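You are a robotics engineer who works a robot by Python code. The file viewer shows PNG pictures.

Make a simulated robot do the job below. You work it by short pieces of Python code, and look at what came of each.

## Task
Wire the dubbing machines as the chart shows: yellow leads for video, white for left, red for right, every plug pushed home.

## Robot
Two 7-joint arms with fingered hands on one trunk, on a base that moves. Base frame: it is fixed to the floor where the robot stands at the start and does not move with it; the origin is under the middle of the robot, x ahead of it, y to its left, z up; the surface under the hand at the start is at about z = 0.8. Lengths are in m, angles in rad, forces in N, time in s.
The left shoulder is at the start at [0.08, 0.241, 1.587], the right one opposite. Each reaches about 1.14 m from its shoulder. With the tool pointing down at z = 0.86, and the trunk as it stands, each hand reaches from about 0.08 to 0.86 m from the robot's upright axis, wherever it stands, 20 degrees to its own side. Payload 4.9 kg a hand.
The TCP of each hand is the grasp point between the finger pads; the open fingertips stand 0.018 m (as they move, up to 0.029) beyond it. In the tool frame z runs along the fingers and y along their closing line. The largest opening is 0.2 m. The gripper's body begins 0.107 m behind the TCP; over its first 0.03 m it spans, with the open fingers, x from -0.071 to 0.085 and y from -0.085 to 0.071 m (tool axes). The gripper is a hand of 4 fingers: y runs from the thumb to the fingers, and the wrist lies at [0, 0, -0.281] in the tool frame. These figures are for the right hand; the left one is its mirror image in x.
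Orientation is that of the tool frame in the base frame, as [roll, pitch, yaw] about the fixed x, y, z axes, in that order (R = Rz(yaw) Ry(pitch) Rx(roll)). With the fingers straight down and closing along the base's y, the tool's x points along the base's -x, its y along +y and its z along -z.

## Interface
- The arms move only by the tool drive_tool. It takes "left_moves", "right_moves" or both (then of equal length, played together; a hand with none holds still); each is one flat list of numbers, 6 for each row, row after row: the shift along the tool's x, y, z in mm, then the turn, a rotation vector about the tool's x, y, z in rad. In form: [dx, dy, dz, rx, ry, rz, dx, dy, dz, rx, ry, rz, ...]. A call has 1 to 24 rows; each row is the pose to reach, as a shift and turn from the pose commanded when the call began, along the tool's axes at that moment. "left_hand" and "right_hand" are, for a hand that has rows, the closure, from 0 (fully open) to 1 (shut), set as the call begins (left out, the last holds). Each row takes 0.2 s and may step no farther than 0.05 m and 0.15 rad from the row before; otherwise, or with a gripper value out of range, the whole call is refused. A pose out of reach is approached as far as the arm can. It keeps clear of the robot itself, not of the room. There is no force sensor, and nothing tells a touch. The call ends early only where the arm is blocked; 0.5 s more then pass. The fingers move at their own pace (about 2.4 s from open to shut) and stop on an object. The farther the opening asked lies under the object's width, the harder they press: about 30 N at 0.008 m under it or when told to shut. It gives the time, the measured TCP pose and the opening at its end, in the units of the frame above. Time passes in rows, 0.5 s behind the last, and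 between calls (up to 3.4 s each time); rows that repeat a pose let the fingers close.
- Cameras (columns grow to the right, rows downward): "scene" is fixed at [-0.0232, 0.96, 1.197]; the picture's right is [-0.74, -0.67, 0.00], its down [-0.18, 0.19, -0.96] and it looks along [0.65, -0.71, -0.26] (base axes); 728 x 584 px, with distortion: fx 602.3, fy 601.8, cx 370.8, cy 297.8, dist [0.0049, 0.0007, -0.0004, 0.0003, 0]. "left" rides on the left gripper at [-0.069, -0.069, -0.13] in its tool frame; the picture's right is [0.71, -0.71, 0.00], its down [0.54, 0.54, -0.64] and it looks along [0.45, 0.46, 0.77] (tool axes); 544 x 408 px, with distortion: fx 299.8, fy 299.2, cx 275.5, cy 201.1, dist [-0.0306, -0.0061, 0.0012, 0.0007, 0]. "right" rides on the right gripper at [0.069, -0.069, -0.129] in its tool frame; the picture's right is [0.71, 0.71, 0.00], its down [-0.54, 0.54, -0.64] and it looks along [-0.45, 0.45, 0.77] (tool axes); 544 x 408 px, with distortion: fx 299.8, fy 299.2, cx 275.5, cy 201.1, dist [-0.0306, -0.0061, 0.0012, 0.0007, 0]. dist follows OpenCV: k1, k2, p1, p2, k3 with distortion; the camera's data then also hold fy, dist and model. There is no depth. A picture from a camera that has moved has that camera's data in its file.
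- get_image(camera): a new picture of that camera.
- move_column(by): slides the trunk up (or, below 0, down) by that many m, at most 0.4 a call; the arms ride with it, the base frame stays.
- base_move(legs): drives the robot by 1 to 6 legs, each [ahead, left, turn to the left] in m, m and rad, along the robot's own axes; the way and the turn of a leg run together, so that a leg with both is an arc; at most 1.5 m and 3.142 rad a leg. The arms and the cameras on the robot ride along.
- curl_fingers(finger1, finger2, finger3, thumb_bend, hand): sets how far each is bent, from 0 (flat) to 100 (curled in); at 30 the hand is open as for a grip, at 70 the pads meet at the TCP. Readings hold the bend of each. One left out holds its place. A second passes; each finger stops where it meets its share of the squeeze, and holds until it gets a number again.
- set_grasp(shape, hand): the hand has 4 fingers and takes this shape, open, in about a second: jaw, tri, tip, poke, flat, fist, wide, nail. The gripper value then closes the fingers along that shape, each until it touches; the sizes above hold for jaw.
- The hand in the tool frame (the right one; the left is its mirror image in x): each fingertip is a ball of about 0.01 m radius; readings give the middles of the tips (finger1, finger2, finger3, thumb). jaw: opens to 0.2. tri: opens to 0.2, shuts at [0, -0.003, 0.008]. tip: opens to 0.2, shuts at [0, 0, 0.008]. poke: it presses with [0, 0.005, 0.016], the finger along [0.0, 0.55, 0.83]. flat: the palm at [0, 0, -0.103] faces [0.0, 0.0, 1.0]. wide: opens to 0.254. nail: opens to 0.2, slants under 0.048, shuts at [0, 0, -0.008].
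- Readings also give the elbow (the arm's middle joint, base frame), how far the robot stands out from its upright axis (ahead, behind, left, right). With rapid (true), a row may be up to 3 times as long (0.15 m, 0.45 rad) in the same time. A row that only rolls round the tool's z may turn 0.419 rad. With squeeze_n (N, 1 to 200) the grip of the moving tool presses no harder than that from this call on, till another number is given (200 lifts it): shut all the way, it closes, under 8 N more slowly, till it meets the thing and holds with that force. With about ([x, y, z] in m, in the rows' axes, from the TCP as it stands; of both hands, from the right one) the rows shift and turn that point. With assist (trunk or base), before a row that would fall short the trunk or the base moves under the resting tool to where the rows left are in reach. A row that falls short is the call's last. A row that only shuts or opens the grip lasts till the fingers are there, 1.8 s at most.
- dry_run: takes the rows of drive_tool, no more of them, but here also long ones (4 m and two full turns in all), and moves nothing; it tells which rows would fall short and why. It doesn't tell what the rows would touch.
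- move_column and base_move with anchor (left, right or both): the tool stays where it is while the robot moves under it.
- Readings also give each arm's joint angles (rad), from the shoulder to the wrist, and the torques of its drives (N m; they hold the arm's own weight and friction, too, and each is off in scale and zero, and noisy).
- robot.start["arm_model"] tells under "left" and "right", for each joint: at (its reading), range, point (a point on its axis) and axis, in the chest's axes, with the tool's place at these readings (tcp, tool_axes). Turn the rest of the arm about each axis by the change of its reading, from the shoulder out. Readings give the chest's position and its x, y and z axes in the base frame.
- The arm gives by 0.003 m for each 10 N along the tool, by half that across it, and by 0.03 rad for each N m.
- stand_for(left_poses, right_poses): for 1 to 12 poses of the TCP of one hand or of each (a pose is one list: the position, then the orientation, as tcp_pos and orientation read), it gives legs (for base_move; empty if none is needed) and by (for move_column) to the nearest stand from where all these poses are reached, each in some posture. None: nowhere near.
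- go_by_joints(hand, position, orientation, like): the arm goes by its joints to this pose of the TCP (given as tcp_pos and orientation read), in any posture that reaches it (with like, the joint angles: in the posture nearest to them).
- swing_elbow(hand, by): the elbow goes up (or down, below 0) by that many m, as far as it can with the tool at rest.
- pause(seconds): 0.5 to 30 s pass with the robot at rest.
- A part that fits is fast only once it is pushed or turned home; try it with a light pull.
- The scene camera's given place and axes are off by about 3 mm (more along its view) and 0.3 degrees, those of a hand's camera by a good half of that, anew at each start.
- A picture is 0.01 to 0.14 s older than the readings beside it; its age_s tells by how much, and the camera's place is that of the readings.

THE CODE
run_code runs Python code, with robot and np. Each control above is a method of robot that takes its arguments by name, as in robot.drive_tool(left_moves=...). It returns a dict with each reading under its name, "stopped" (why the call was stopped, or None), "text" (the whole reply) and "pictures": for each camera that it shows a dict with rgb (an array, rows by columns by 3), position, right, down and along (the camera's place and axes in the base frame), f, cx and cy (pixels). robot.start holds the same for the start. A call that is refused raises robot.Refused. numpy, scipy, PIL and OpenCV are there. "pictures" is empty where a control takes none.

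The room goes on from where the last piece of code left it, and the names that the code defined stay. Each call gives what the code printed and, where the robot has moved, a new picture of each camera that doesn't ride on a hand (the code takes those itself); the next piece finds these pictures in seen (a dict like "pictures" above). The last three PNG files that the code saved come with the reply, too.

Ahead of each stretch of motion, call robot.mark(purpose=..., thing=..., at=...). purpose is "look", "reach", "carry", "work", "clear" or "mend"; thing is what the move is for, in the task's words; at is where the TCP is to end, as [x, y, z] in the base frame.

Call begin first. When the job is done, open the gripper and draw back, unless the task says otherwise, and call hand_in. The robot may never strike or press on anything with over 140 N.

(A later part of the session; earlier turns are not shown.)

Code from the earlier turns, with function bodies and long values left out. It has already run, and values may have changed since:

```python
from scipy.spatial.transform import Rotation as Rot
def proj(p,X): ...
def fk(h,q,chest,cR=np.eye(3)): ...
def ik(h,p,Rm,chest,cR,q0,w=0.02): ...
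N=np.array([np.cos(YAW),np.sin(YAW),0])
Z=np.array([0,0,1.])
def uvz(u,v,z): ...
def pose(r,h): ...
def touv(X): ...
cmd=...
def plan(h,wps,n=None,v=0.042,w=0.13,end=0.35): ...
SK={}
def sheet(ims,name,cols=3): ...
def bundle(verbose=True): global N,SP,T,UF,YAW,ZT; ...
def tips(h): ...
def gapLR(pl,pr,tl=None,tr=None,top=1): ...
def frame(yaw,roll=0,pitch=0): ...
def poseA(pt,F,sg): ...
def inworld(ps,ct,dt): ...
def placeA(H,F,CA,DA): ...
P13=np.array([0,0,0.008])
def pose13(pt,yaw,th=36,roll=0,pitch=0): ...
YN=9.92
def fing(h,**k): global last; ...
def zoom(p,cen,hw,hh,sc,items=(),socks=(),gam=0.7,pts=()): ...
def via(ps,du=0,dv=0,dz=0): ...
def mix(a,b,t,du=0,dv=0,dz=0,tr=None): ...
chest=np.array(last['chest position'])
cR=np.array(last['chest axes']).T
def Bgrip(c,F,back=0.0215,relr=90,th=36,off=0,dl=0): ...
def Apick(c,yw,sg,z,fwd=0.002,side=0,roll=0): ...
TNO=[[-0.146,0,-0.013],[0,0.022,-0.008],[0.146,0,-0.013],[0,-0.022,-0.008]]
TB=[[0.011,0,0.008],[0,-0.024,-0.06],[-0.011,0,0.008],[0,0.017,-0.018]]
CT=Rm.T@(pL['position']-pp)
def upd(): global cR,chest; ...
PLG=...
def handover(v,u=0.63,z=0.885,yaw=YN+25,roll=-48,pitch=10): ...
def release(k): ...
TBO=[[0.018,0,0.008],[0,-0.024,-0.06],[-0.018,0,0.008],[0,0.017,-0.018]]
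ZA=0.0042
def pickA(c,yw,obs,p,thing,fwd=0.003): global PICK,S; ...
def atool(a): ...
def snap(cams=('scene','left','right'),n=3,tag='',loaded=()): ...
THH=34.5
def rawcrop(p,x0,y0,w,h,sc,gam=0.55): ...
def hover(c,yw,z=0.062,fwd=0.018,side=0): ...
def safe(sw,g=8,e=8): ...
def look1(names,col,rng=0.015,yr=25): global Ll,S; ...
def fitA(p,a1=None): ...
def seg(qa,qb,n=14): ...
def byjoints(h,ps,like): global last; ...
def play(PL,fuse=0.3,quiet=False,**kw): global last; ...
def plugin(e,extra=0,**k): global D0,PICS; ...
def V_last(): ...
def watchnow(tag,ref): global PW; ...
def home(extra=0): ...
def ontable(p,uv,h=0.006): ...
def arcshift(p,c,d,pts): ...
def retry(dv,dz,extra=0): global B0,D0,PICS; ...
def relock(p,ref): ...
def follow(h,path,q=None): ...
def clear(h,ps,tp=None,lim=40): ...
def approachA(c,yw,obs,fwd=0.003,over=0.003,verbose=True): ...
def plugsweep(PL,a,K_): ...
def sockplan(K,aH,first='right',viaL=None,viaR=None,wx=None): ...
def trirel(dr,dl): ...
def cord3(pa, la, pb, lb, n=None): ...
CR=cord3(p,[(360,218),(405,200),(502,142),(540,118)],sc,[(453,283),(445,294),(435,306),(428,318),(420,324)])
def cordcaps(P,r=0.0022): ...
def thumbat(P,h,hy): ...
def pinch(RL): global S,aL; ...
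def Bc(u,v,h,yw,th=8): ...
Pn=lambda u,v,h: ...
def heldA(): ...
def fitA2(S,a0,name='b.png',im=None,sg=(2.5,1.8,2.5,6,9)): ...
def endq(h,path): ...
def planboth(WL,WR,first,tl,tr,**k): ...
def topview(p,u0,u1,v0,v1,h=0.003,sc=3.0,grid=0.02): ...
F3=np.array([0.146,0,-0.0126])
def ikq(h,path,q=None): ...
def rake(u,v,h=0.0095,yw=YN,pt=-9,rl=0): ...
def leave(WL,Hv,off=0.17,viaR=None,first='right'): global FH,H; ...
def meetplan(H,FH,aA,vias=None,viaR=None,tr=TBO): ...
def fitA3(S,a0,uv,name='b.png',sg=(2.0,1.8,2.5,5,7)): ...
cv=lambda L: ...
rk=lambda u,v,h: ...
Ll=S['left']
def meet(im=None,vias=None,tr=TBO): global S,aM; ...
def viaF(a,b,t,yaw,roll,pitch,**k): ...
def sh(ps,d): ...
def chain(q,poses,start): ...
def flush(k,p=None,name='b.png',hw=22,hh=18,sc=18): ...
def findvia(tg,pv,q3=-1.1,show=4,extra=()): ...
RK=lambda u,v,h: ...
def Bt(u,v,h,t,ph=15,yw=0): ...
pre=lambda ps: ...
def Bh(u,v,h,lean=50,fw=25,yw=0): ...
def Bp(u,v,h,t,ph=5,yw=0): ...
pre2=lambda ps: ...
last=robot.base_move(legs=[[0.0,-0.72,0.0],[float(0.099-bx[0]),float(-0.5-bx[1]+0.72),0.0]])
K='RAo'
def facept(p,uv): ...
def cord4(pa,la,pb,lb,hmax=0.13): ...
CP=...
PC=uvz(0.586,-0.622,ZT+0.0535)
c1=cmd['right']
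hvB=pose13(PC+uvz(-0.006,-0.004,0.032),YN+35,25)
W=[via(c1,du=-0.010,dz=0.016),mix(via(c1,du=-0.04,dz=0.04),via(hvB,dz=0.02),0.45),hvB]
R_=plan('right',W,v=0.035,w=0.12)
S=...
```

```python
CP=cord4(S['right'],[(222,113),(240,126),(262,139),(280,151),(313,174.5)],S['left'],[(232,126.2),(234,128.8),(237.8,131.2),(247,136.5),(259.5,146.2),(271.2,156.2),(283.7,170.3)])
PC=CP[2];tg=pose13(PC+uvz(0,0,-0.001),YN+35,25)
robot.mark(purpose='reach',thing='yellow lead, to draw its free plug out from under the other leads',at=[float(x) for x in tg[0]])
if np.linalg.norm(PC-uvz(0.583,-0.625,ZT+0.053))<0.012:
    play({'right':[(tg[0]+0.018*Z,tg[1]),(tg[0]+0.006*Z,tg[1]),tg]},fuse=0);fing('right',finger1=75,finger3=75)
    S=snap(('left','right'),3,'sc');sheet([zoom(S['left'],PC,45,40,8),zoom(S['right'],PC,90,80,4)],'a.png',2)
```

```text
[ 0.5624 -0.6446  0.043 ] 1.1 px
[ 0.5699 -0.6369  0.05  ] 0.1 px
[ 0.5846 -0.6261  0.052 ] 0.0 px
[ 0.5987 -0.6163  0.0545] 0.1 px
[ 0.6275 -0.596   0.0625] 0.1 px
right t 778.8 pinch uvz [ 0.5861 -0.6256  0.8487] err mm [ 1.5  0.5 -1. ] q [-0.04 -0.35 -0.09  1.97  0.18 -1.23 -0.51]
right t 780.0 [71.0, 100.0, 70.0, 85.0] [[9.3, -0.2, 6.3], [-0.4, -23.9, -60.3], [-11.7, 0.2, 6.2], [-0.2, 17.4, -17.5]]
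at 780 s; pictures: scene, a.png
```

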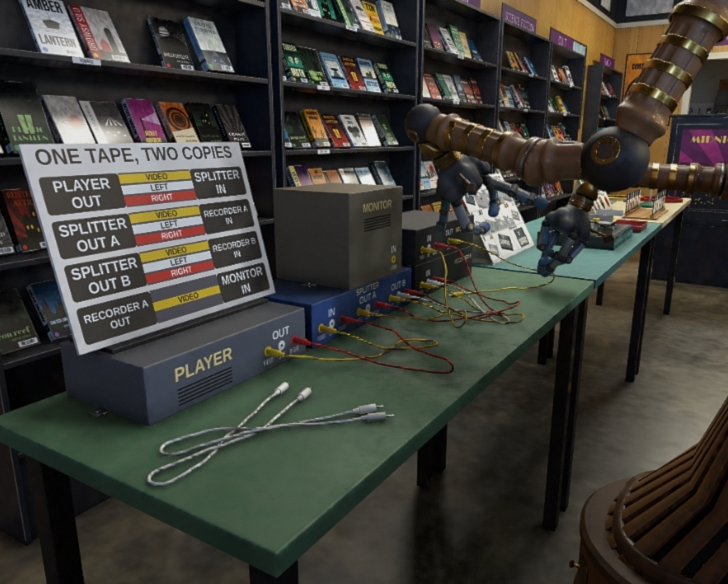

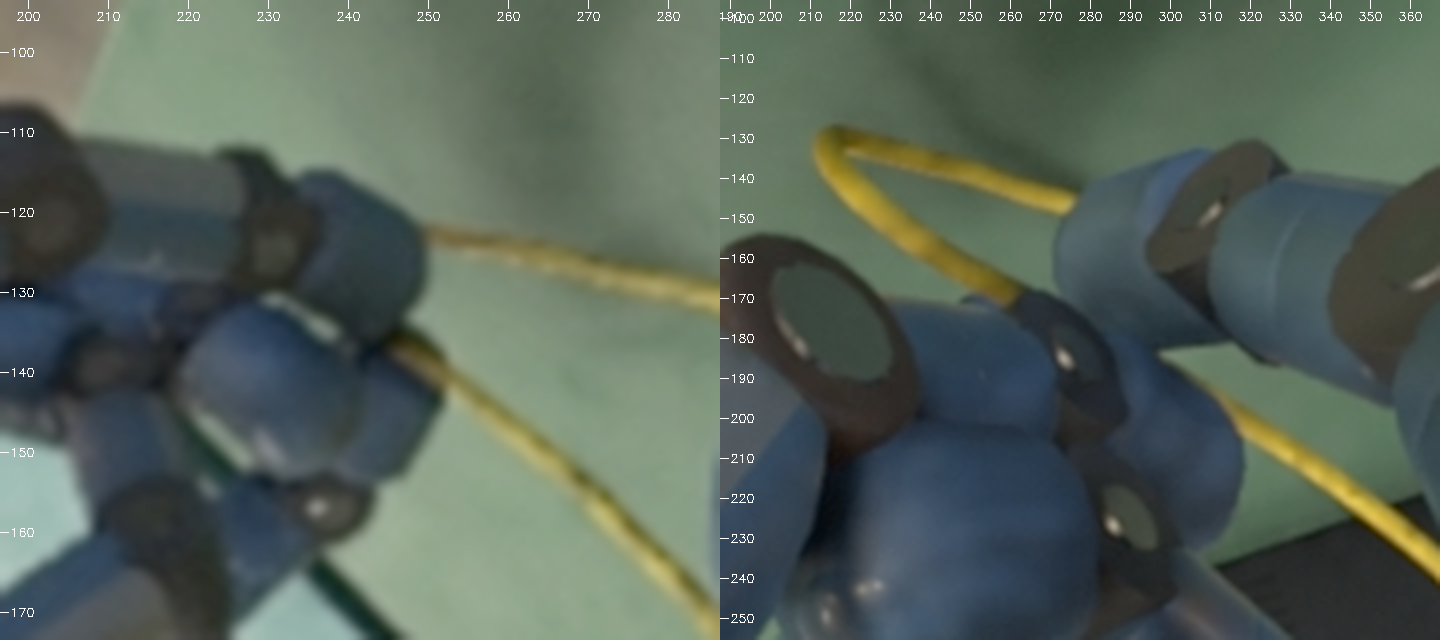

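```python
PR=np.array(SK['RAo'])-0.036*N
Bq=lambda u,v,h,yw,th:pose13(uvz(u,v,ZT+h),YN+yw,th)
W=[Bq(0.587,-0.632,0.14,33,24),Bq(0.61,-0.628,0.225,32,18)]
print([round(np.linalg.norm(p[0]+p[1]@P13-PR),3) for p in W]);R_=plan('right',W,v=0.025,w=0.1)
g=min(gapLR(cmd['left'],p,TNO,TB)[0][0] for p in R_);print(len(R_),endq('right',R_),g)
if g>15:
    robot.mark(purpose='work',thing='draw the yellow lead\'s free plug out from under the other leads',at=[float(x) for x in W[-1][0]])
    play({'right':R_},fuse=0);S=snap(('scene','left'),5,'sc')
    sheet([topview(S[c],0.48,0.82,-0.80,-0.36,0.005,1.8,0.05) for c in ('scene','left')],'a.png',2)
    sheet([rawcrop(S['scene'],430,200,150,125,6)],'c.png',1)
```

```text
[np.float64(0.222), np.float64(0.223)]
9 (array([-0.0502, -0.1197, -0.1386,  2.2431,  0.0974, -1.8314, -0.3244]), np.float64(-1.2828145156422766), np.float64(0.17569042807500668)) 178.2
right t 782.3 pinch uvz [ 0.609  -0.6292  1.0229] err mm [-1.  -1.2 -0.7] q [-0.06 -0.14 -0.13  2.26  0.09 -1.83 -0.32]
at 782 s; pictures: scene, a.png, c.png
```

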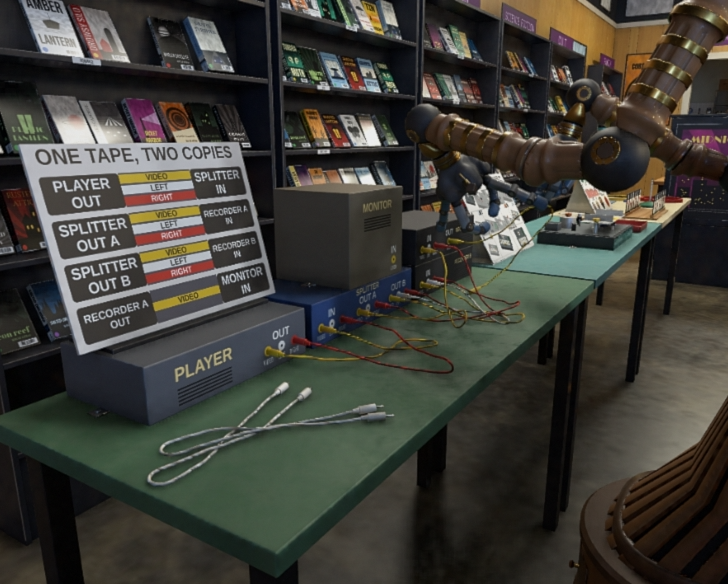

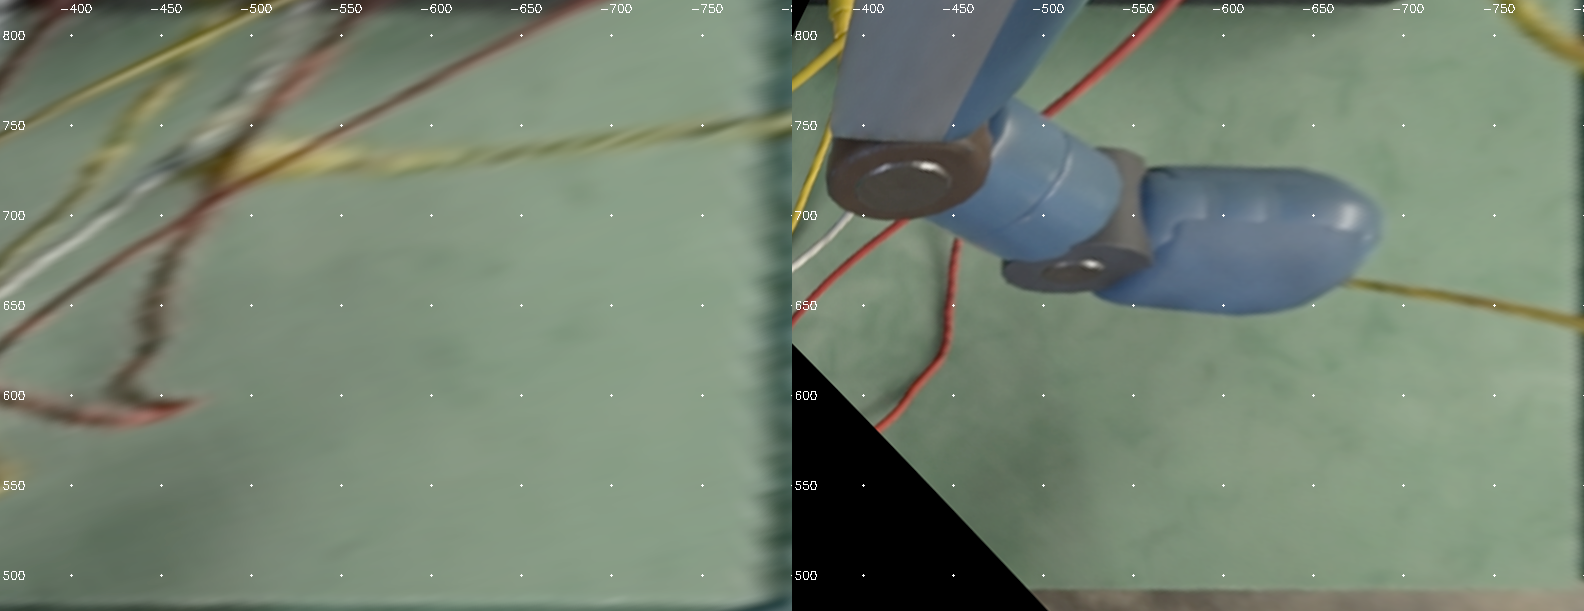

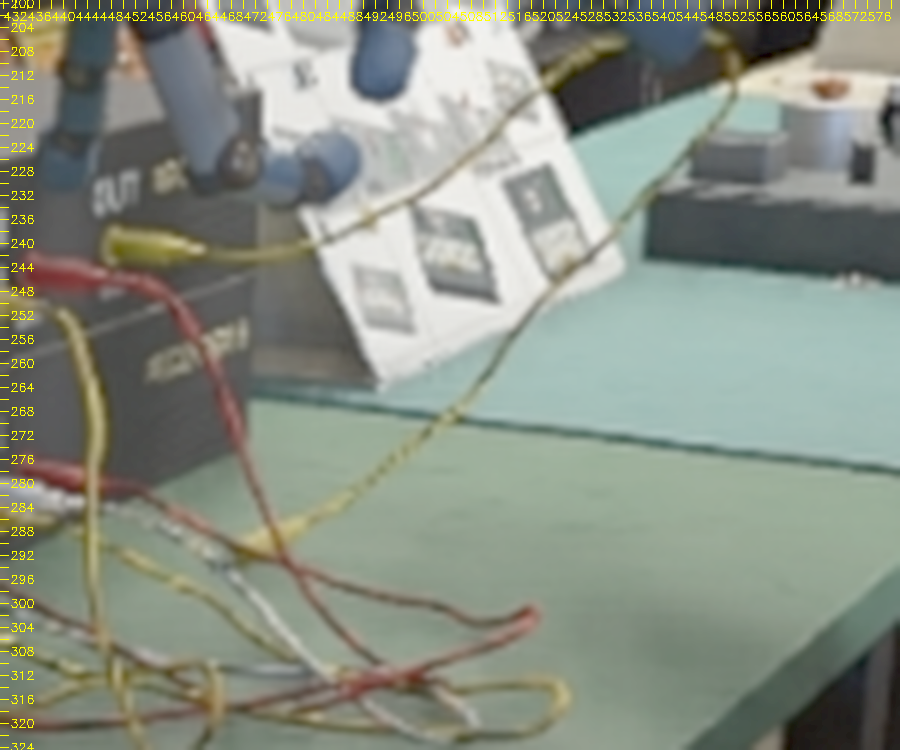

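```python
RK=lambda u,v,h:rake(u,v,h,-5,-11)
P3=Bq(0.678,-0.714,0.11,64,30);WR=[Bq(0.635,-0.68,0.18,48,24),P3];print([round(np.linalg.norm(p[0]+p[1]@P13-PR),3) for p in WR])
c0=cmd['left'];top=RK(0.70,-0.535,0.06)
WL=[mix(via(c0,du=-0.05),via(top,dz=0.04,du=-0.03),0.55,tr=0.7),top]
PL,sw=planboth(WL,WR,'right',TNO,TB,gap=20);print(sw,len(PL['left']))
tr=[]
for p in PL['left']:
    tr.append(np.round(touv(p[0]+p[1]@F3)-[0,0,ZT],3).tolist())
print(tr)
for p in (top,RK(0.745,-0.535,0.03),RK(0.745,-0.535,0.011),RK(0.595,-0.545,0.011)): print(clear('left',p,TNO,60),gapLR(p,P3,TNO,TB)[0],ikq('left',PL['left']+[p]))
```

```text
[np.float64(0.218), np.float64(0.213)]
rows 7 lead 0 ((134.3, 'palm', 'f1.4', 6), {})
   right [ 0.11 -0.03  0.12  1.79  0.51 -1.62 -1.27] j6 max -1.62 margin 0.22
   left [ 0.63  0.37 -1.49  1.64  0.49 -1.82 -0.93] j6 max -1.82 margin 0.02
((134.3, 'palm', 'f1.4', 6), {}) 7
[[0.764, -0.419, 0.177], [0.733, -0.437, 0.168], [0.711, -0.457, 0.154], [0.701, -0.479, 0.137], [0.697, -0.507, 0.105], [0.698, -0.525, 0.077], [0.7, -0.535, 0.06]]
{'table': (51.2, 'f3.14')} (134.3, 'palm', 'f1.4') (array([ 0.6285,  0.3708, -1.4894,  1.635 ,  0.4862, -1.8173, -0.9312]), np.float64(0.0))
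{'rec': (59.8, 'f3.14'), 'table': (21.2, 'f3.14')} (126.4, 'f2.3', 'f1.10') (array([ 0.4743,  0.4559, -1.389 ,  1.4509,  0.5593, -1.7012, -0.9536]), np.float64(0.0))
{'rec': (59.8, 'f3.14'), 'table': (2.2, 'f3.14')} (123.6, 'palm', 'f1.10') (array([ 0.4589,  0.4537, -1.3895,  1.4017,  0.5568, -1.657 , -0.964 ]), np.float64(0.0))
{'table': (2.2, 'f3.14')} (162.4, 'palm', 'f1.4') (array([ 0.9137,  0.403 , -1.9955,  1.7205,  0.5094, -1.6785, -0.7288]), np.float64(0.0))
at 782 s; pictures: scene
```

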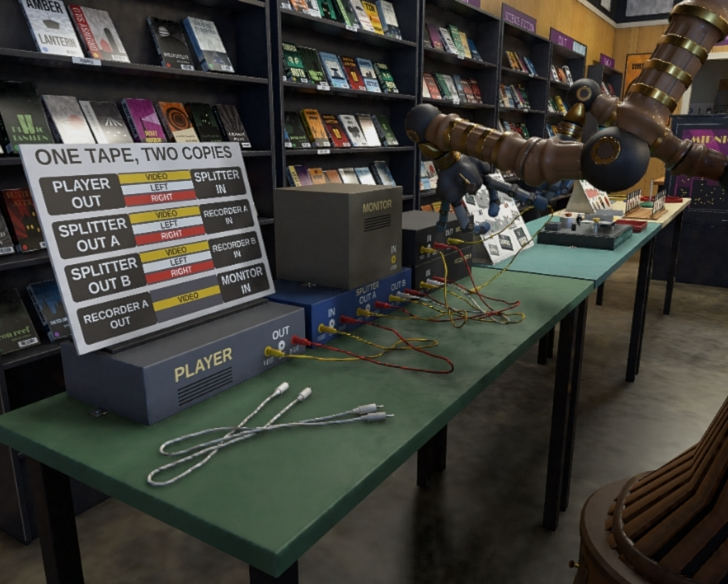

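```python
robot.mark(purpose='reach',thing='yellow lead, to rake its free plug clear',at=[float(x) for x in top[0]])
play(PL,quiet=True,fuse=0);print(np.round(last['left_joint angles'],2));S=snap(('scene','left','right'),5,'sc')
sheet([topview(S[c],0.52,0.82,-0.80,-0.36,0.005,1.35,0.05) for c in ('scene','left','right')],'a.png',3)
sheet([S['left']['rgb'],S['right']['rgb']],'c.png',2)
```

```text
[ 0.66  0.52 -1.68  1.66  0.66 -1.73 -0.77]
at 785 s; pictures: scene, a.png, c.png
```

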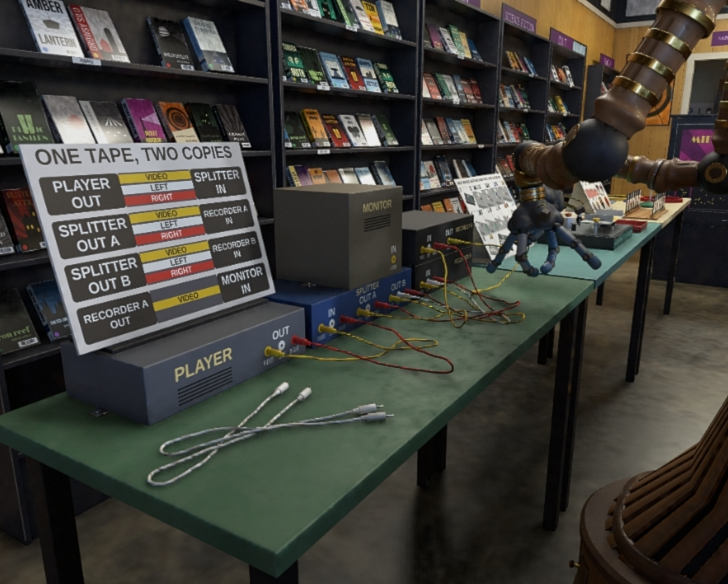

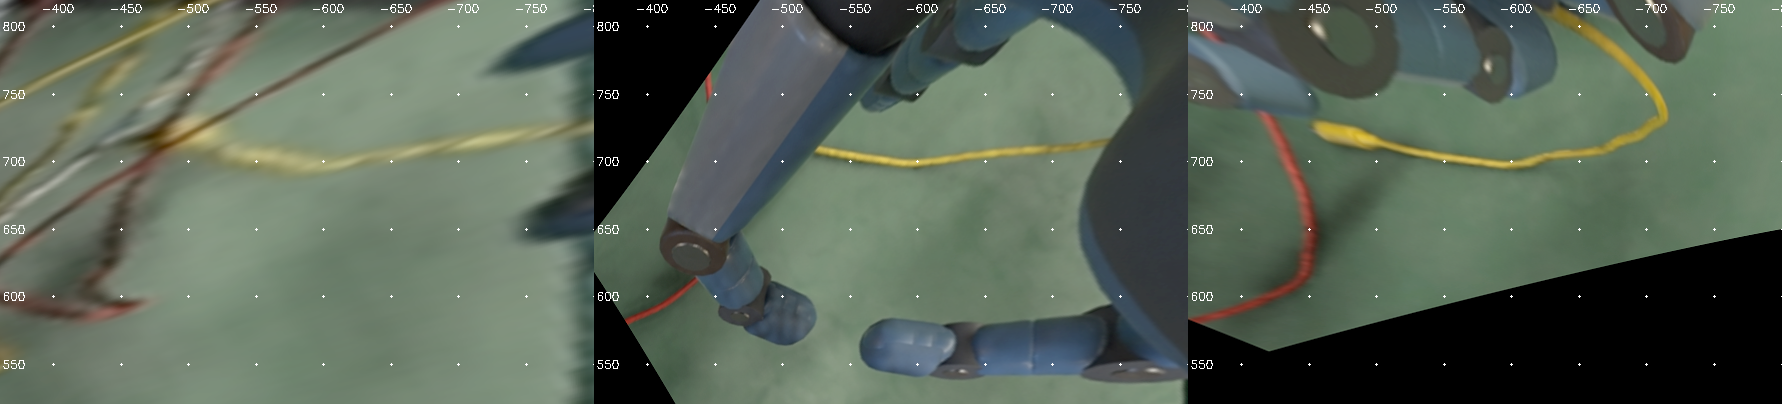

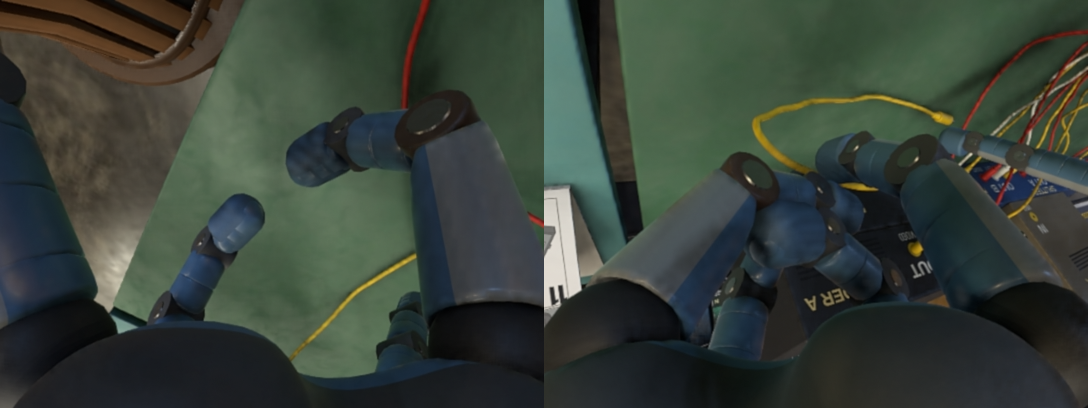

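```python
A_=np.array([0.731,-0.517]);B_=np.array([0.578,-0.578])
R_=[RK(0.722,-0.526,0.042),RK(0.734,-0.517,0.024),RK(*A_,0.009)]+[RK(*(A_+(B_-A_)*t),0.009) for t in np.linspace(0,1,8)[1:]]+[RK(0.585,-0.575,0.035),RK(0.61,-0.57,0.07)]
print(endq('left',R_),min(gapLR(p,cmd['right'],TNO,TB)[0][0] for p in R_))
robot.mark(purpose='work',thing='rake the yellow lead\'s free plug onto clear table',at=[float(x) for x in R_[-1][0]])
play({'left':R_},fuse=0);S=snap(('scene','left','right'),5,'sc')
sheet([topview(S[c],0.50,0.80,-0.80,-0.36,0.005,1.35,0.05) for c in ('scene','left','right')],'a.png',3)
sheet([S['left']['rgb'],S['right']['rgb']],'c.png',2)
```

```text
(array([ 0.7233,  0.4543, -1.8339,  1.7957,  0.5952, -1.7778, -0.6366]), np.float64(-1.5969355832524117), np.float64(0.229339056713862)) 127.5
left t 787.8 pinch uvz [ 0.4679 -0.5314  0.875 ] err mm [ 0.2  0.7 -1.2] q [ 0.77  0.44 -1.87  1.82  0.57 -1.79 -0.65]
at 788 s; pictures: scene, a.png, c.png
```

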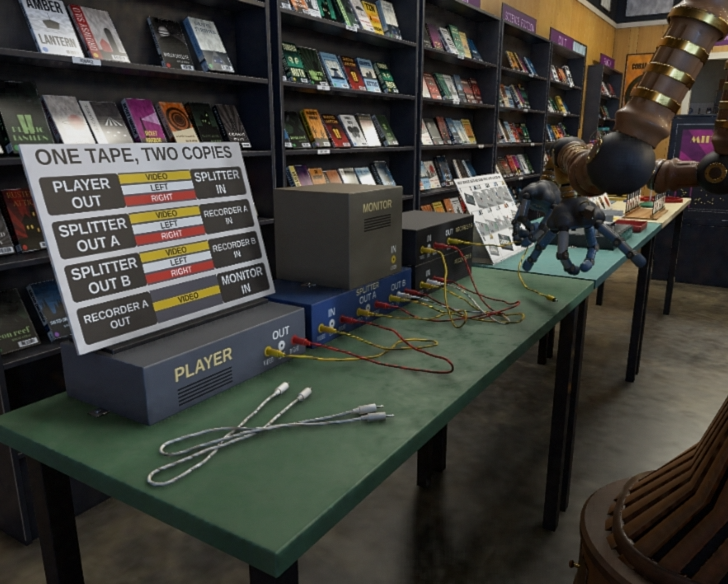

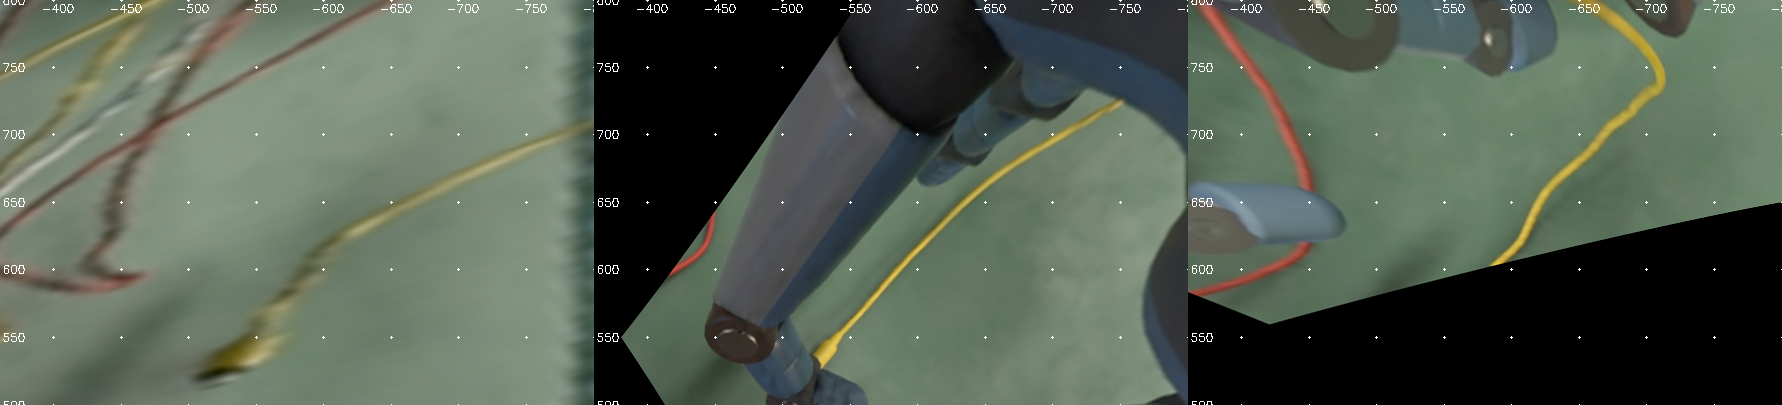

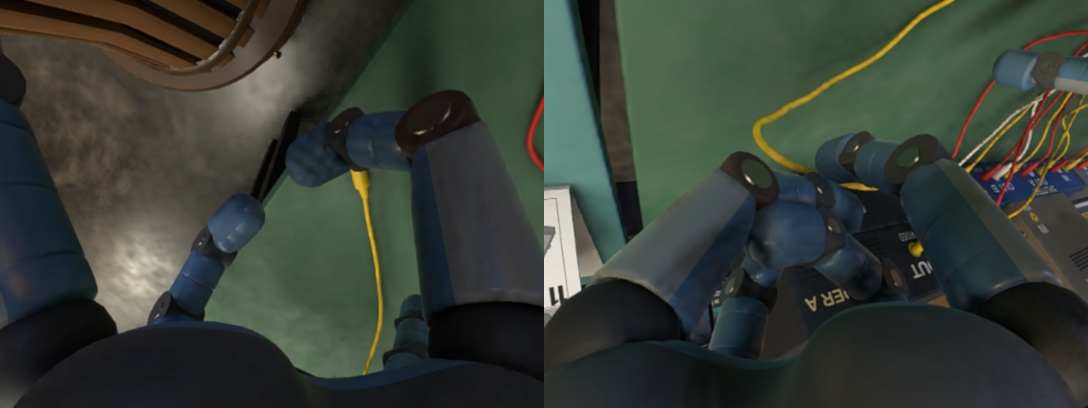

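```python
PLG['Y1b']=(uvz(0.531,-0.523,ZT+0.006),146);upd()
hv=hover(*PLG['Y1b'],z=0.07,fwd=0.02,side=0.008);pk=Apick(*PLG['Y1b'],1,ZA,0.003,0)
print(gapLR(hv,cmd['right'],TNO,TB)[0],gapLR(pk,cmd['right'],TNO,TB)[0],clear('left',pk,TNO,60))
R_=plan('left',[hv],v=0.035,w=0.135);q,w,mg=endq('left',R_);print('rows',len(R_),np.round(q,2),min(gapLR(p,cmd['right'],TNO,TB)[0][0] for p in R_))
q0=np.array(last['left_joint angles'])
q2,ep,er=ik('left',hv[0],hv[1],chest,cR,np.array([0.2,0.3,-0.95,1.6,0.25,-1.7,1.5]));print(np.round(q2,2),np.round(seg(q0,q2),3))
for Hv in (handover(-0.47,0.62,0.975),handover(-0.47,0.64,0.975)):
    aA=placeA(*Hv,*atool(np.array([-4,-2,-2,0,-2.])));b=Bgrip(*Hv,relr=100,th=THH,off=0.035,back=0.025)
    for qq in (q,q2):
        print(chain(qq,[[pk],[mix(pk,aA,0.42,dz=0.022,tr=0.25),aA]],hv)[-1])
    print(clear('left',aA,TNO,70),endq('right',plan('right',[b])))
```

```text
(79.8, 'f1.14', 'f1.13') (96.9, 'cam', 'f1.4') {'table': (-2.6, 'f2.14')}
rows 21 [ 1.45  0.17 -2.23  1.84  0.14 -1.74  1.6 ] 74.6
[ 0.21 -0.14 -0.76  1.84 -0.09 -1.75  1.33] [ 0.11   0.    63.    19.2    0.233  1.118]
([1.1, 1.08, -2.33, 2.03, 0.31, -0.43, 0.36], np.float64(0.0))
([0.01, -0.26, -0.06, 2.03, 0.69, -1.29, -1.22], np.float64(0.0))
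{'rec': (60.7, 'f3.14')} (array([ 0.142 , -0.3205, -0.0751,  1.9229,  1.1108, -1.3254, -0.4113]), np.float64(-1.325376325965042), np.float64(0.3683768583543561))
([1.09, 1.07, -2.29, 1.99, 0.41, -0.42, 0.26], np.float64(0.0))
([0.07, -0.22, -0.12, 1.99, 0.68, -1.3, -1.22], np.float64(0.0))
{'rec': (43.1, 'f3.14')} (array([ 0.1203, -0.2751, -0.0643,  1.8878,  1.1129, -1.3185, -0.3965]), np.float64(-1.3184612140593062), np.float64(0.36902677814076856))
at 788 s; pictures: none, as the robot has not moved
```

```python
best_=None
for seed in ([0.2,0.3,-0.95,1.6,0.25,-1.7,1.5],[0.5,0.2,-1.15,1.7,0.2,-1.7,1.5],[0.6,0.1,-1.25,1.8,0.1,-1.7,1.4]):
    q2,ep,er=ik('left',hv[0],hv[1],chest,cR,np.array(seed));s_=seg(q0,q2);print(np.round(q2,2),np.round(s_,3),chain(q2,[[pk],[mix(pk,aA,0.42,dz=0.022,tr=0.25),aA]],hv)[-1])
    if best_ is None and s_[3]>35: best_=q2
if best_ is not None:
    THING='yellow plug for the monitor';robot.mark(purpose='reach',thing=THING,at=[float(x) for x in hv[0]])
    byjoints('left',hv,best_);look1(['Y1b'],'Y')
```

```text
[ 0.21 -0.14 -0.76  1.84 -0.09 -1.75  1.33] [ 0.11   0.    63.    19.2    0.233  1.118] ([0.07, -0.22, -0.12, 1.99, 0.68, -1.3, -1.22], np.float64(0.0))
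[ 0.42 -0.17 -0.93  1.84 -0.14 -1.74  1.28] [ 0.097  0.    63.    24.3    0.21   1.118] ([0.2, -0.22, -0.22, 1.99, 0.67, -1.32, -1.25], np.float64(0.0))
[ 0.52 -0.2  -1.    1.84 -0.17 -1.73  1.24] [ 0.091  0.    63.    26.4    0.201  1.118] ([0.25, -0.23, -0.27, 1.99, 0.67, -1.33, -1.26], np.float64(0.0))
at 788 s; pictures: none, as the robot has not moved
```

```python
q2,ep,er=ik('left',hv[0],hv[1],chest,cR,np.array([0.9,-0.15,-1.35,1.84,-0.15,-1.73,1.25]));s_=seg(q0,q2);print(np.round(q2,2),np.round(s_,3),chain(q2,[[pk],[mix(pk,aA,0.42,dz=0.022,tr=0.25),aA]],hv)[-1])
if s_[3]>25:
    THING='yellow plug for the monitor';robot.mark(purpose='reach',thing=THING,at=[float(x) for x in hv[0]])
    byjoints('left',hv,q2);look1(['Y1b'],'Y')
```

```text
[ 0.74 -0.3  -1.12  1.84 -0.27 -1.71  1.12] [ 0.084  0.    63.    29.3    0.191  1.118] ([0.35, -0.23, -0.34, 1.99, 0.66, -1.35, -1.28], np.float64(0.0))
Traceback (most recent call last):
  File "code415", line 4, in <module>
    byjoints('left',hv,q2);look1(['Y1b'],'Y')
    ~~~~~~~~^^^^^^^^^^^^^^
  File "code233", line 3, in byjoints
    last=robot.go_by_joints(hand=h,position=[float(x) for x in ps[0]],orientation=[float(x) for x in Rot.from_matrix(ps[1]).as_euler('xyz')],like=[float(x) for x in like]);cmd[h]=(np.array(ps[0]),ps[1])
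Refused: it found no way there; nothing moved
at 788 s; pictures: scene
```

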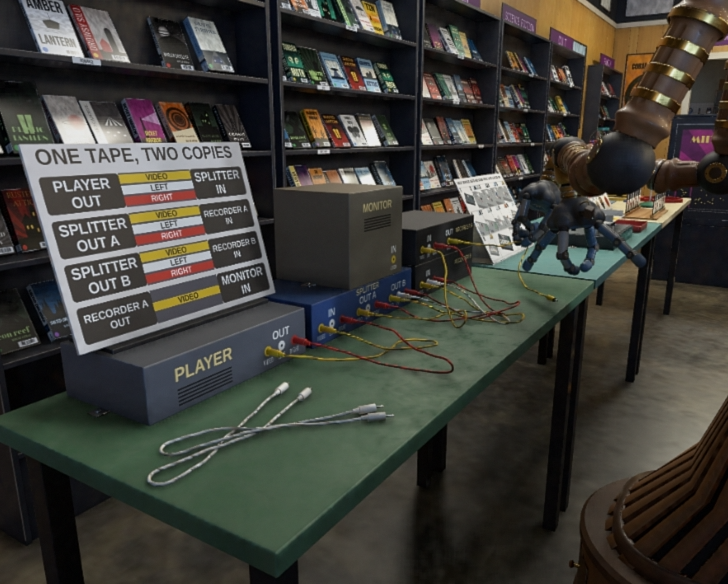

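```python
hv=hover(*PLG['Y1b'],z=0.10,fwd=0.055,side=0.0)
q2,ep,er=ik('left',hv[0],hv[1],chest,cR,np.array([0.9,-0.15,-1.35,1.84,-0.15,-1.73,1.25]));s_=seg(q0,q2);print(np.round(q2,2),np.round(s_,3))
cc_=(PLG['Y1b'][0]-(hv[0]+hv[1]@CT))@(hv[1]@CR);print('plug px',cc_[:2]/cc_[2]*300+[275,201])
robot.mark(purpose='reach',thing=THING,at=[float(x) for x in hv[0]])
try: byjoints('left',hv,q2);look1(['Y1b'],'Y')
except robot.Refused as ex: print('refused',ex)
```

```text
[ 0.68 -0.38 -0.99  1.98 -0.32 -1.76  1.01] [ 0.11   0.    63.    29.4    0.249  1.118]
Traceback (most recent call last):
  File "code416", line 3, in <module>
    cc_=(PLG['Y1b'][0]-(hv[0]+hv[1]@CT))@(hv[1]@CR);print('plug px',cc_[:2]/cc_[2]*300+[275,201])
                                          ~~~~~^~~
ValueError: matmul: Input operand 1 has a mismatch in its core dimension 0, with gufunc signature (n?,k),(k,m?)->(n?,m?) (size 4 is different from 3)
at 788 s; pictures: none, as the robot has not moved
```

```python
hv=hover(*PLG['Y1b'],z=0.07,fwd=0.02,side=0.008);c0=cmd['left'];print(last['left_elbow'])
q=q0.copy();fam=[]
for i in range(16):
    J=np.array([(np.r_[fk('left',q+1e-4*np.eye(7)[j],chest,cR)[0]-fk('left',q,chest,cR)[0],Rot.from_matrix(fk('left',q+1e-4*np.eye(7)[j],chest,cR)[1]@fk('left',q,chest,cR)[1].T).as_rotvec()])/1e-4 for j in range(7)]).T
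    nv=np.linalg.svd(J)[2][-1];nv*=np.sign(nv[2]) if not fam else np.sign(nv@pv_);pv_=nv
    q,ep,er=ik('left',c0[0],c0[1],chest,cR,q+0.15*nv);fam.append(q.copy())
    if i%2: 
        R_=plan('left',[hv],v=0.035,w=0.135);qe,E=ikq('left',R_,q);print(np.round(q,2),'elbow z %.3f'%fk('left',q,chest,cR)[2][3][2],'->',np.round(qe,2),chain(qe,[[pk],[mix(pk,aA,0.42,dz=0.022,tr=0.25),aA]],hv)[-1][0])
```

```text
[0.3607, -0.1115, 1.1539]
[ 0.86  0.29 -1.81  1.8   0.42 -1.87 -0.81] elbow z 1.134 -> [ 1.51  0.16 -2.28  1.84  0.12 -1.74  1.58] [1.12, 1.04, -2.28, 1.99, 0.47, -0.44, 0.18]
[ 1.01  0.16 -1.84  1.8   0.27 -1.92 -0.95] elbow z 1.122 -> [ 1.56  0.15 -2.31  1.84  0.11 -1.74  1.57] [1.14, 1.02, -2.26, 1.99, 0.51, -0.46, 0.11]
[ 1.22  0.09 -1.98  1.8   0.18 -1.94 -1.03] elbow z 1.119 -> [ 1.61  0.14 -2.36  1.84  0.1  -1.74  1.56] [1.18, 0.98, -2.25, 1.99, 0.56, -0.48, 0.02]
[ 1.44  0.06 -2.18  1.8   0.14 -1.94 -1.07] elbow z 1.118 -> [ 1.71  0.13 -2.44  1.84  0.08 -1.75  1.54] [1.25, 0.91, -2.22, 1.99, 0.66, -0.54, -0.15]
[ 1.66  0.04 -2.38  1.8   0.12 -1.94 -1.09] elbow z 1.117 -> [ 1.84  0.12 -2.55  1.84  0.07 -1.75  1.52] [1.36, 0.79, -2.19, 1.99, 0.74, -0.64, -0.37]
[ 1.83  0.04 -2.54  1.8   0.11 -1.95 -1.1 ] elbow z 1.117 -> [ 1.84  0.12 -2.55  1.84  0.07 -1.75  1.52] [1.36, 0.79, -2.19, 1.99, 0.74, -0.64, -0.37]
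[ 1.83  0.04 -2.54  1.8   0.11 -1.95 -1.1 ] elbow z 1.117 -> [ 1.84  0.12 -2.55  1.84  0.07 -1.75  1.52] [1.36, 0.79, -2.19, 1.99, 0.74, -0.64, -0.37]
[ 1.83  0.04 -2.54  1.8   0.11 -1.95 -1.1 ] elbow z 1.117 -> [ 1.84  0.12 -2.55  1.84  0.07 -1.75  1.52] [1.36, 0.79, -2.19, 1.99, 0.74, -0.64, -0.37]
at 788 s; pictures: none, as the robot has not moved
```

```python
R_=plan('left',[hv],v=0.035,w=0.14);print(len(R_))
robot.mark(purpose='reach',thing=THING,at=[float(x) for x in hv[0]])
play({'left':R_});look1(['Y1b'],'Y')
```

```text
20
left t 792.3 pinch uvz [ 0.511  -0.5152  0.8618] err mm [-0.1 -0.3  1.2] q [ 1.41  0.18 -2.21  1.86  0.15 -1.74  1.63]
no sockets
Y1b coarse [ 0.5317 -0.5261  0.8046] 151 0.98 fine [ 0.5315 -0.5262  0.8046] 151.4 q 0.98 seen 1.00
at 792 s; pictures: scene, a.png
```

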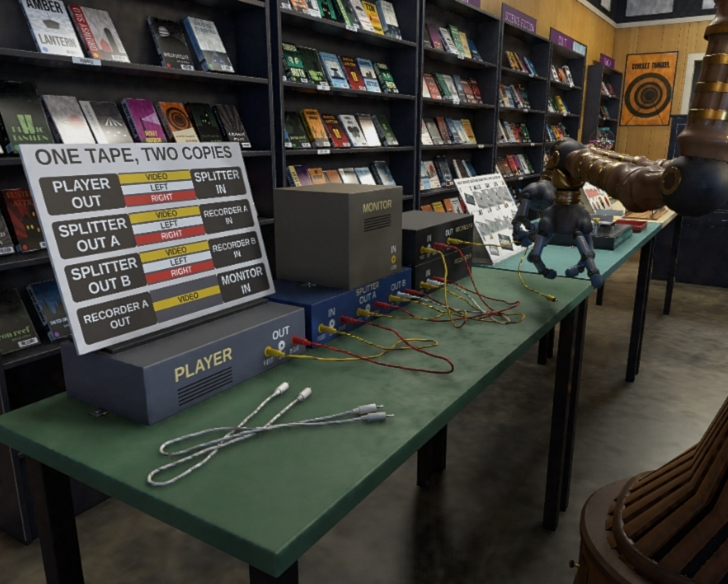

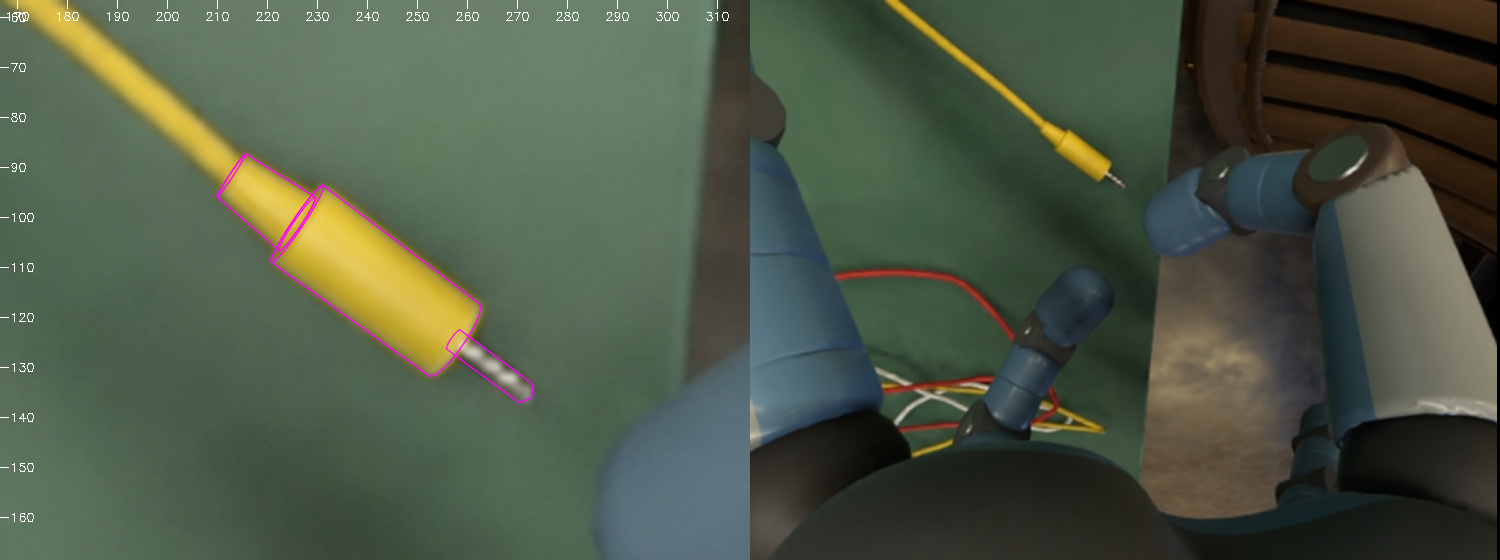

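```python
H,FH=handover(-0.47,0.625,0.975)
sp=pickA(PLG['Y1b'][0],156,None,Ll,THING,0.003);print(sp,heldA())
aL,im=fitA(S['left']);sheet([im],'b.png');print(aL)
```

```text
end clear {'table': (-5.6, 'f2.14')}
left t 793.8 pinch uvz [ 0.5291 -0.5243  0.7927] err mm [0.  0.1 1.4] q [ 1.4   0.11 -2.15  1.65  0.09 -1.58  1.73]
tip heights mm f2 11.6 th 11.1
spacing 25.0 t 796.0 [23.0, 75.0, 16.0, 63.0] [[-120.3, -0.3, 5.1], [0.5, 11.7, -11.2], [128.5, -0.2, 0.0], [0.1, -13.3, -10.4]]
25.0 True
edge fit [-1.9 -0.9 -3.   0.5 -2.1] scores [91] off [] alts [90, 90, 90]
[-1.8749 -0.9225 -3.0231  0.5257 -2.1225]
at 796 s; pictures: scene, a.png, b.png
```

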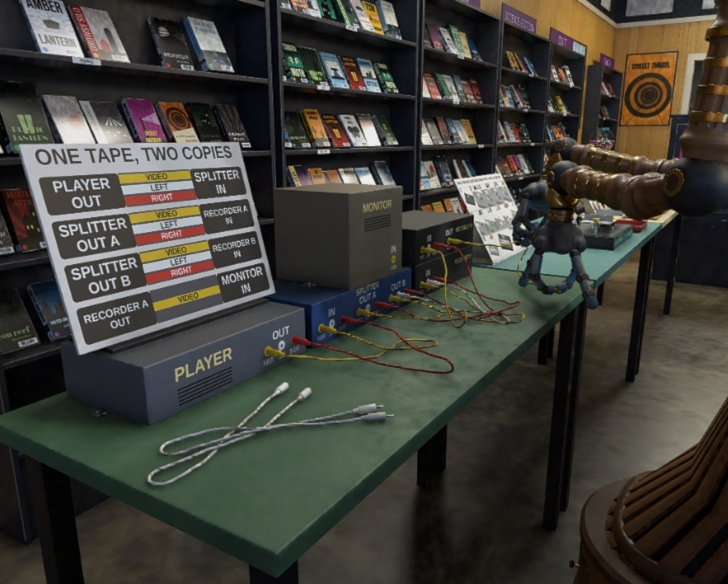

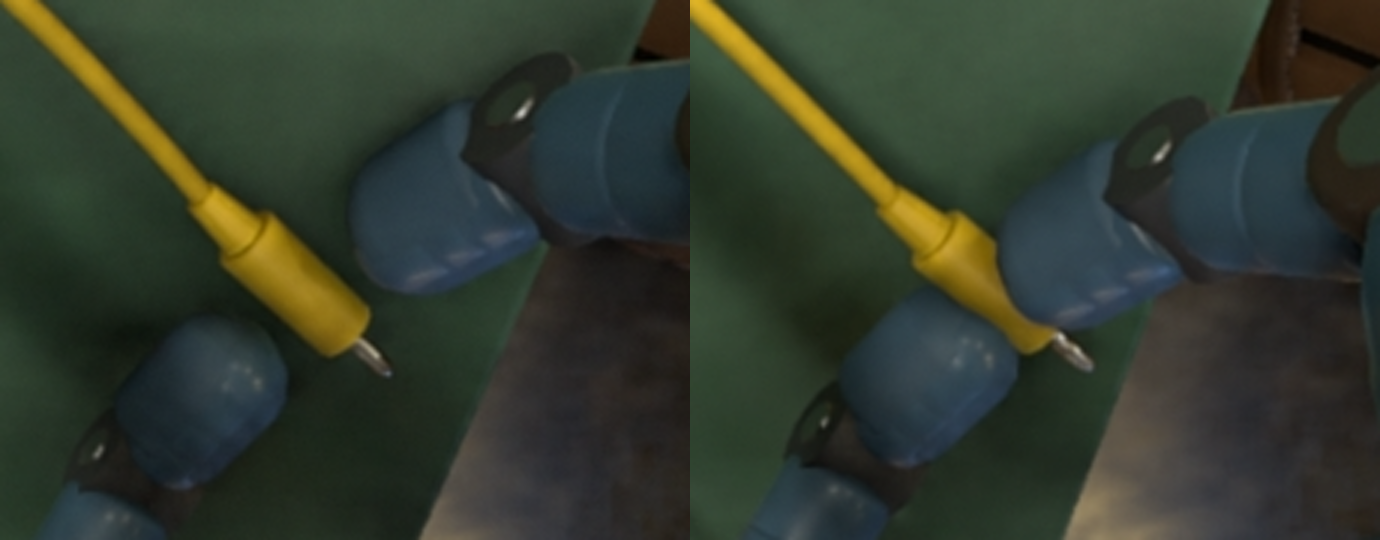

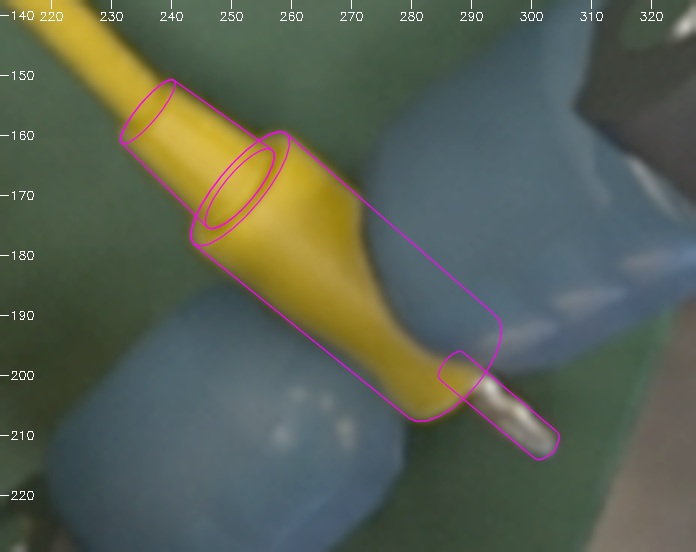

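```python
upd();c0=cmd['left'];c1=cmd['right'];old=cmd['right']
for hu in (0.625,0.60):
    Hv=handover(-0.47,hu,0.975);aA=placeA(*Hv,*atool(aL));wb=Bgrip(*Hv,relr=100,th=THH,off=0.2)
    up=mix(via(c0,dz=0.12,du=-0.02),aA,0.1,tr=0.2);R_=plan('left',[via(c0,dz=0.04),up],v=0.03,w=0.1);qa,_,_=endq('left',R_)
    for seed in ([0.35,-0.23,-0.34,1.99,0.66,-1.35,-1.28],[0.9,-0.3,-0.75,1.99,0.6,-1.4,-1.4],[1.2,-0.4,-0.95,1.99,0.55,-1.4,-1.5]):
        qb,ep,er=ik('left',aA[0],aA[1],chest,cR,np.array(seed));cmd['right']=wb;s_=seg(qa,qb);cmd['right']=old
        print(hu,np.round(qa,2),np.round(qb,2),np.round(s_,3),[np.round(touv(fk('left',qa+(qb-qa)*t,chest,cR)[0]),2).tolist() for t in (.25,.5,.75)])
```

```text
0.625 [ 1.31  0.29 -2.22  2.08  0.08 -1.76  1.53] [ 0.35 -0.27 -0.33  2.02  0.65 -1.35 -1.28] [ 0.136  0.    49.3   -9.     0.317  1.117] [[0.6, -0.58, 1.01], [0.64, -0.59, 1.04], [0.65, -0.56, 1.03]]
0.625 [ 1.31  0.29 -2.22  2.08  0.08 -1.76  1.53] [ 0.87 -0.36 -0.7   2.02  0.57 -1.46 -1.45] [ 0.107  0.    44.4   -5.8    0.281  1.117] [[0.59, -0.56, 1.0], [0.64, -0.56, 1.03], [0.66, -0.53, 1.02]]
0.625 [ 1.31  0.29 -2.22  2.08  0.08 -1.76  1.53] [ 1.11 -0.46 -0.83  2.02  0.5  -1.54 -1.57] [ 0.095  0.    42.2    6.4    0.272  1.117] [[0.6, -0.55, 1.0], [0.65, -0.55, 1.03], [0.66, -0.51, 1.02]]
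0.6 [ 1.31  0.29 -2.23  2.08  0.09 -1.76  1.54] [ 0.35 -0.33 -0.32  2.06  0.65 -1.35 -1.31] [  0.152   0.     66.5   -17.6     0.338   1.117] [[0.59, -0.58, 1.02], [0.63, -0.6, 1.05], [0.64, -0.56, 1.03]]
0.6 [ 1.31  0.29 -2.23  2.08  0.09 -1.76  1.54] [ 0.84 -0.43 -0.64  2.06  0.56 -1.48 -1.49] [ 0.123  0.    60.     7.7    0.305  1.117] [[0.59, -0.57, 1.01], [0.64, -0.57, 1.04], [0.65, -0.53, 1.03]]
0.6 [ 1.31  0.29 -2.23  2.08  0.09 -1.76  1.54] [ 1.08 -0.52 -0.75  2.06  0.49 -1.55 -1.62] [ 0.112  0.    56.8    8.3    0.298  1.117] [[0.6, -0.56, 1.01], [0.64, -0.55, 1.04], [0.65, -0.52, 1.03]]
at 796 s; pictures: none, as the robot has not moved
```

```python
Hv=handover(-0.45,0.625,0.975);aA=placeA(*Hv,*atool(aL));out=[];q0=np.array(last['left_joint angles']);lo=np.array(robot.start['arm_model']['left']['range'])
for (pu,pv_,pz) in [(0.56,-0.49,0.93),(0.62,-0.45,0.96),(0.53,-0.42,0.95)]:
    for ym in (10,35,60,90):
        for rm in (-15,0,15):
            for pm in (0,15,30):
                p_=uvz(pu,pv_,pz);W=[(p_,poseA(p_,frame(ym,rm,pm),1)[1]),aA];R_=plan('left',W,v=0.08,w=0.25);q,w,mg=endq('left',R_)
                out.append((round(w,2),round(mg,2),len(R_),(pu,pv_,pz,ym,rm,pm),np.round(q,2)))
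out.sort(key=lambda t:t[0]+0.03*t[2]+(5 if t[1]<0.05 else 0))
for o in out[:8]: print(o)
```

```text
(np.float64(-0.91), np.float64(0.07), 12, (0.62, -0.45, 0.96, 60, 0, 15), array([ 1.8 ,  0.53, -2.27,  2.02,  0.83, -0.91, -0.78]))
(np.float64(-0.87), np.float64(0.06), 11, (0.62, -0.45, 0.96, 90, 0, 0), array([ 1.74,  0.57, -2.25,  2.02,  0.84, -0.87, -0.74]))
(np.float64(-0.91), np.float64(0.07), 13, (0.62, -0.45, 0.96, 35, 0, 15), array([ 1.79,  0.53, -2.27,  2.02,  0.83, -0.91, -0.78]))
(np.float64(-0.86), np.float64(0.05), 12, (0.62, -0.45, 0.96, 90, 0, 15), array([ 1.72,  0.58, -2.25,  2.02,  0.84, -0.86, -0.73]))
(np.float64(-0.93), np.float64(0.05), 16, (0.56, -0.49, 0.93, 10, 15, 15), array([ 1.82,  0.52, -2.28,  2.02,  0.83, -0.93, -0.8 ]))
(np.float64(-0.83), np.float64(0.13), 13, (0.62, -0.45, 0.96, 60, 0, 30), array([ 1.68,  0.61, -2.24,  2.02,  0.83, -0.83, -0.69]))
(np.float64(-0.91), np.float64(0.07), 16, (0.62, -0.45, 0.96, 10, 15, 30), array([ 1.79,  0.54, -2.27,  2.02,  0.83, -0.91, -0.78]))
(np.float64(-0.82), np.float64(0.09), 15, (0.56, -0.49, 0.93, 35, 15, 30), array([ 1.67,  0.62, -2.24,  2.02,  0.83, -0.82, -0.68]))
at 796 s; pictures: none, as the robot has not moved
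```

```python
H,FH=Hv;p_=uvz(0.61,-0.455,0.96);vL=[(p_,poseA(p_,frame(80,0,8),1)[1])]
wb=Bgrip(H,FH,relr=100,th=THH,off=0.17);vR=[(c1[0]-0.045*c1[1][:,2]+0.015*Z,c1[1]),wb]
PL,sw=meetplan(H,FH,aL,[via(c0,dz=0.05,du=0.01)]+vL,vR);print(sw,len(PL['left']))
if safe(sw,8,8):
    robot.mark(purpose='clear',thing='right hand off the yellow lead',at=[float(x) for x in wb[0]]);fing('right',finger1=67,finger3=67)
    robot.mark(purpose='carry',thing=THING+', to the right hand',at=[float(x) for x in PL['left'][-1][0]])
    play(PL,quiet=True);tips('left');print(np.round(last['left_joint angles'],2),heldA())
    S=snap(('left','right'),3,'meet')
    aM,im2=fitA(S['left'],aL);cd=inworld(pose(S['left']['read'],'left'),*atool(aM));print('rear px',np.round(proj(S['right'],cd[0]-0.0232*cd[1]),1))
    sheet([im2,zoom(S['right'],cd[0]-0.02*cd[1],32,26,11,[cd])],'b.png',2);sheet([S['left']['rgb'],S['right']['rgb']],'c.png',2)
```

```text
rows 23 lead 0 ((23.8, 'f2.11', 'f1.14', 22), {})
   left [ 1.73  0.58 -2.25  2.02  0.84 -0.87 -0.73] j6 max -0.87 margin 0.06
   right [ 0.2  -0.31 -0.16  1.92  1.08 -1.31 -0.4 ] j6 max -1.31 margin 0.15
((23.8, 'f2.11', 'f1.14', 22), {}) 23
right t 797.0 [67.0, 100.0, 67.0, 84.0] [[16.3, -0.3, 8.6], [-0.3, -24.2, -60.1], [-16.9, -0.5, 8.2], [1.2, 16.4, -19.1]]
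POSTURE left [ 1.5   0.77 -2.25  2.03  0.77 -0.68 -0.46]
t 802.8 [23.0, 75.0, 16.0, 63.0] [[-120.3, -0.3, 5.1], [0.5, 11.7, -11.2], [128.5, -0.2, 0.0], [0.1, -13.3, -10.4]]
[ 1.5   0.77 -2.25  2.03  0.77 -0.68 -0.46] True
edge fit [-2.2 -1.1 -3.  -1.7 -7. ] scores [78] off [] alts [77, 77, 75]
rear px [279.8 146.5]
at 803 s; pictures: scene, b.png, c.png
```

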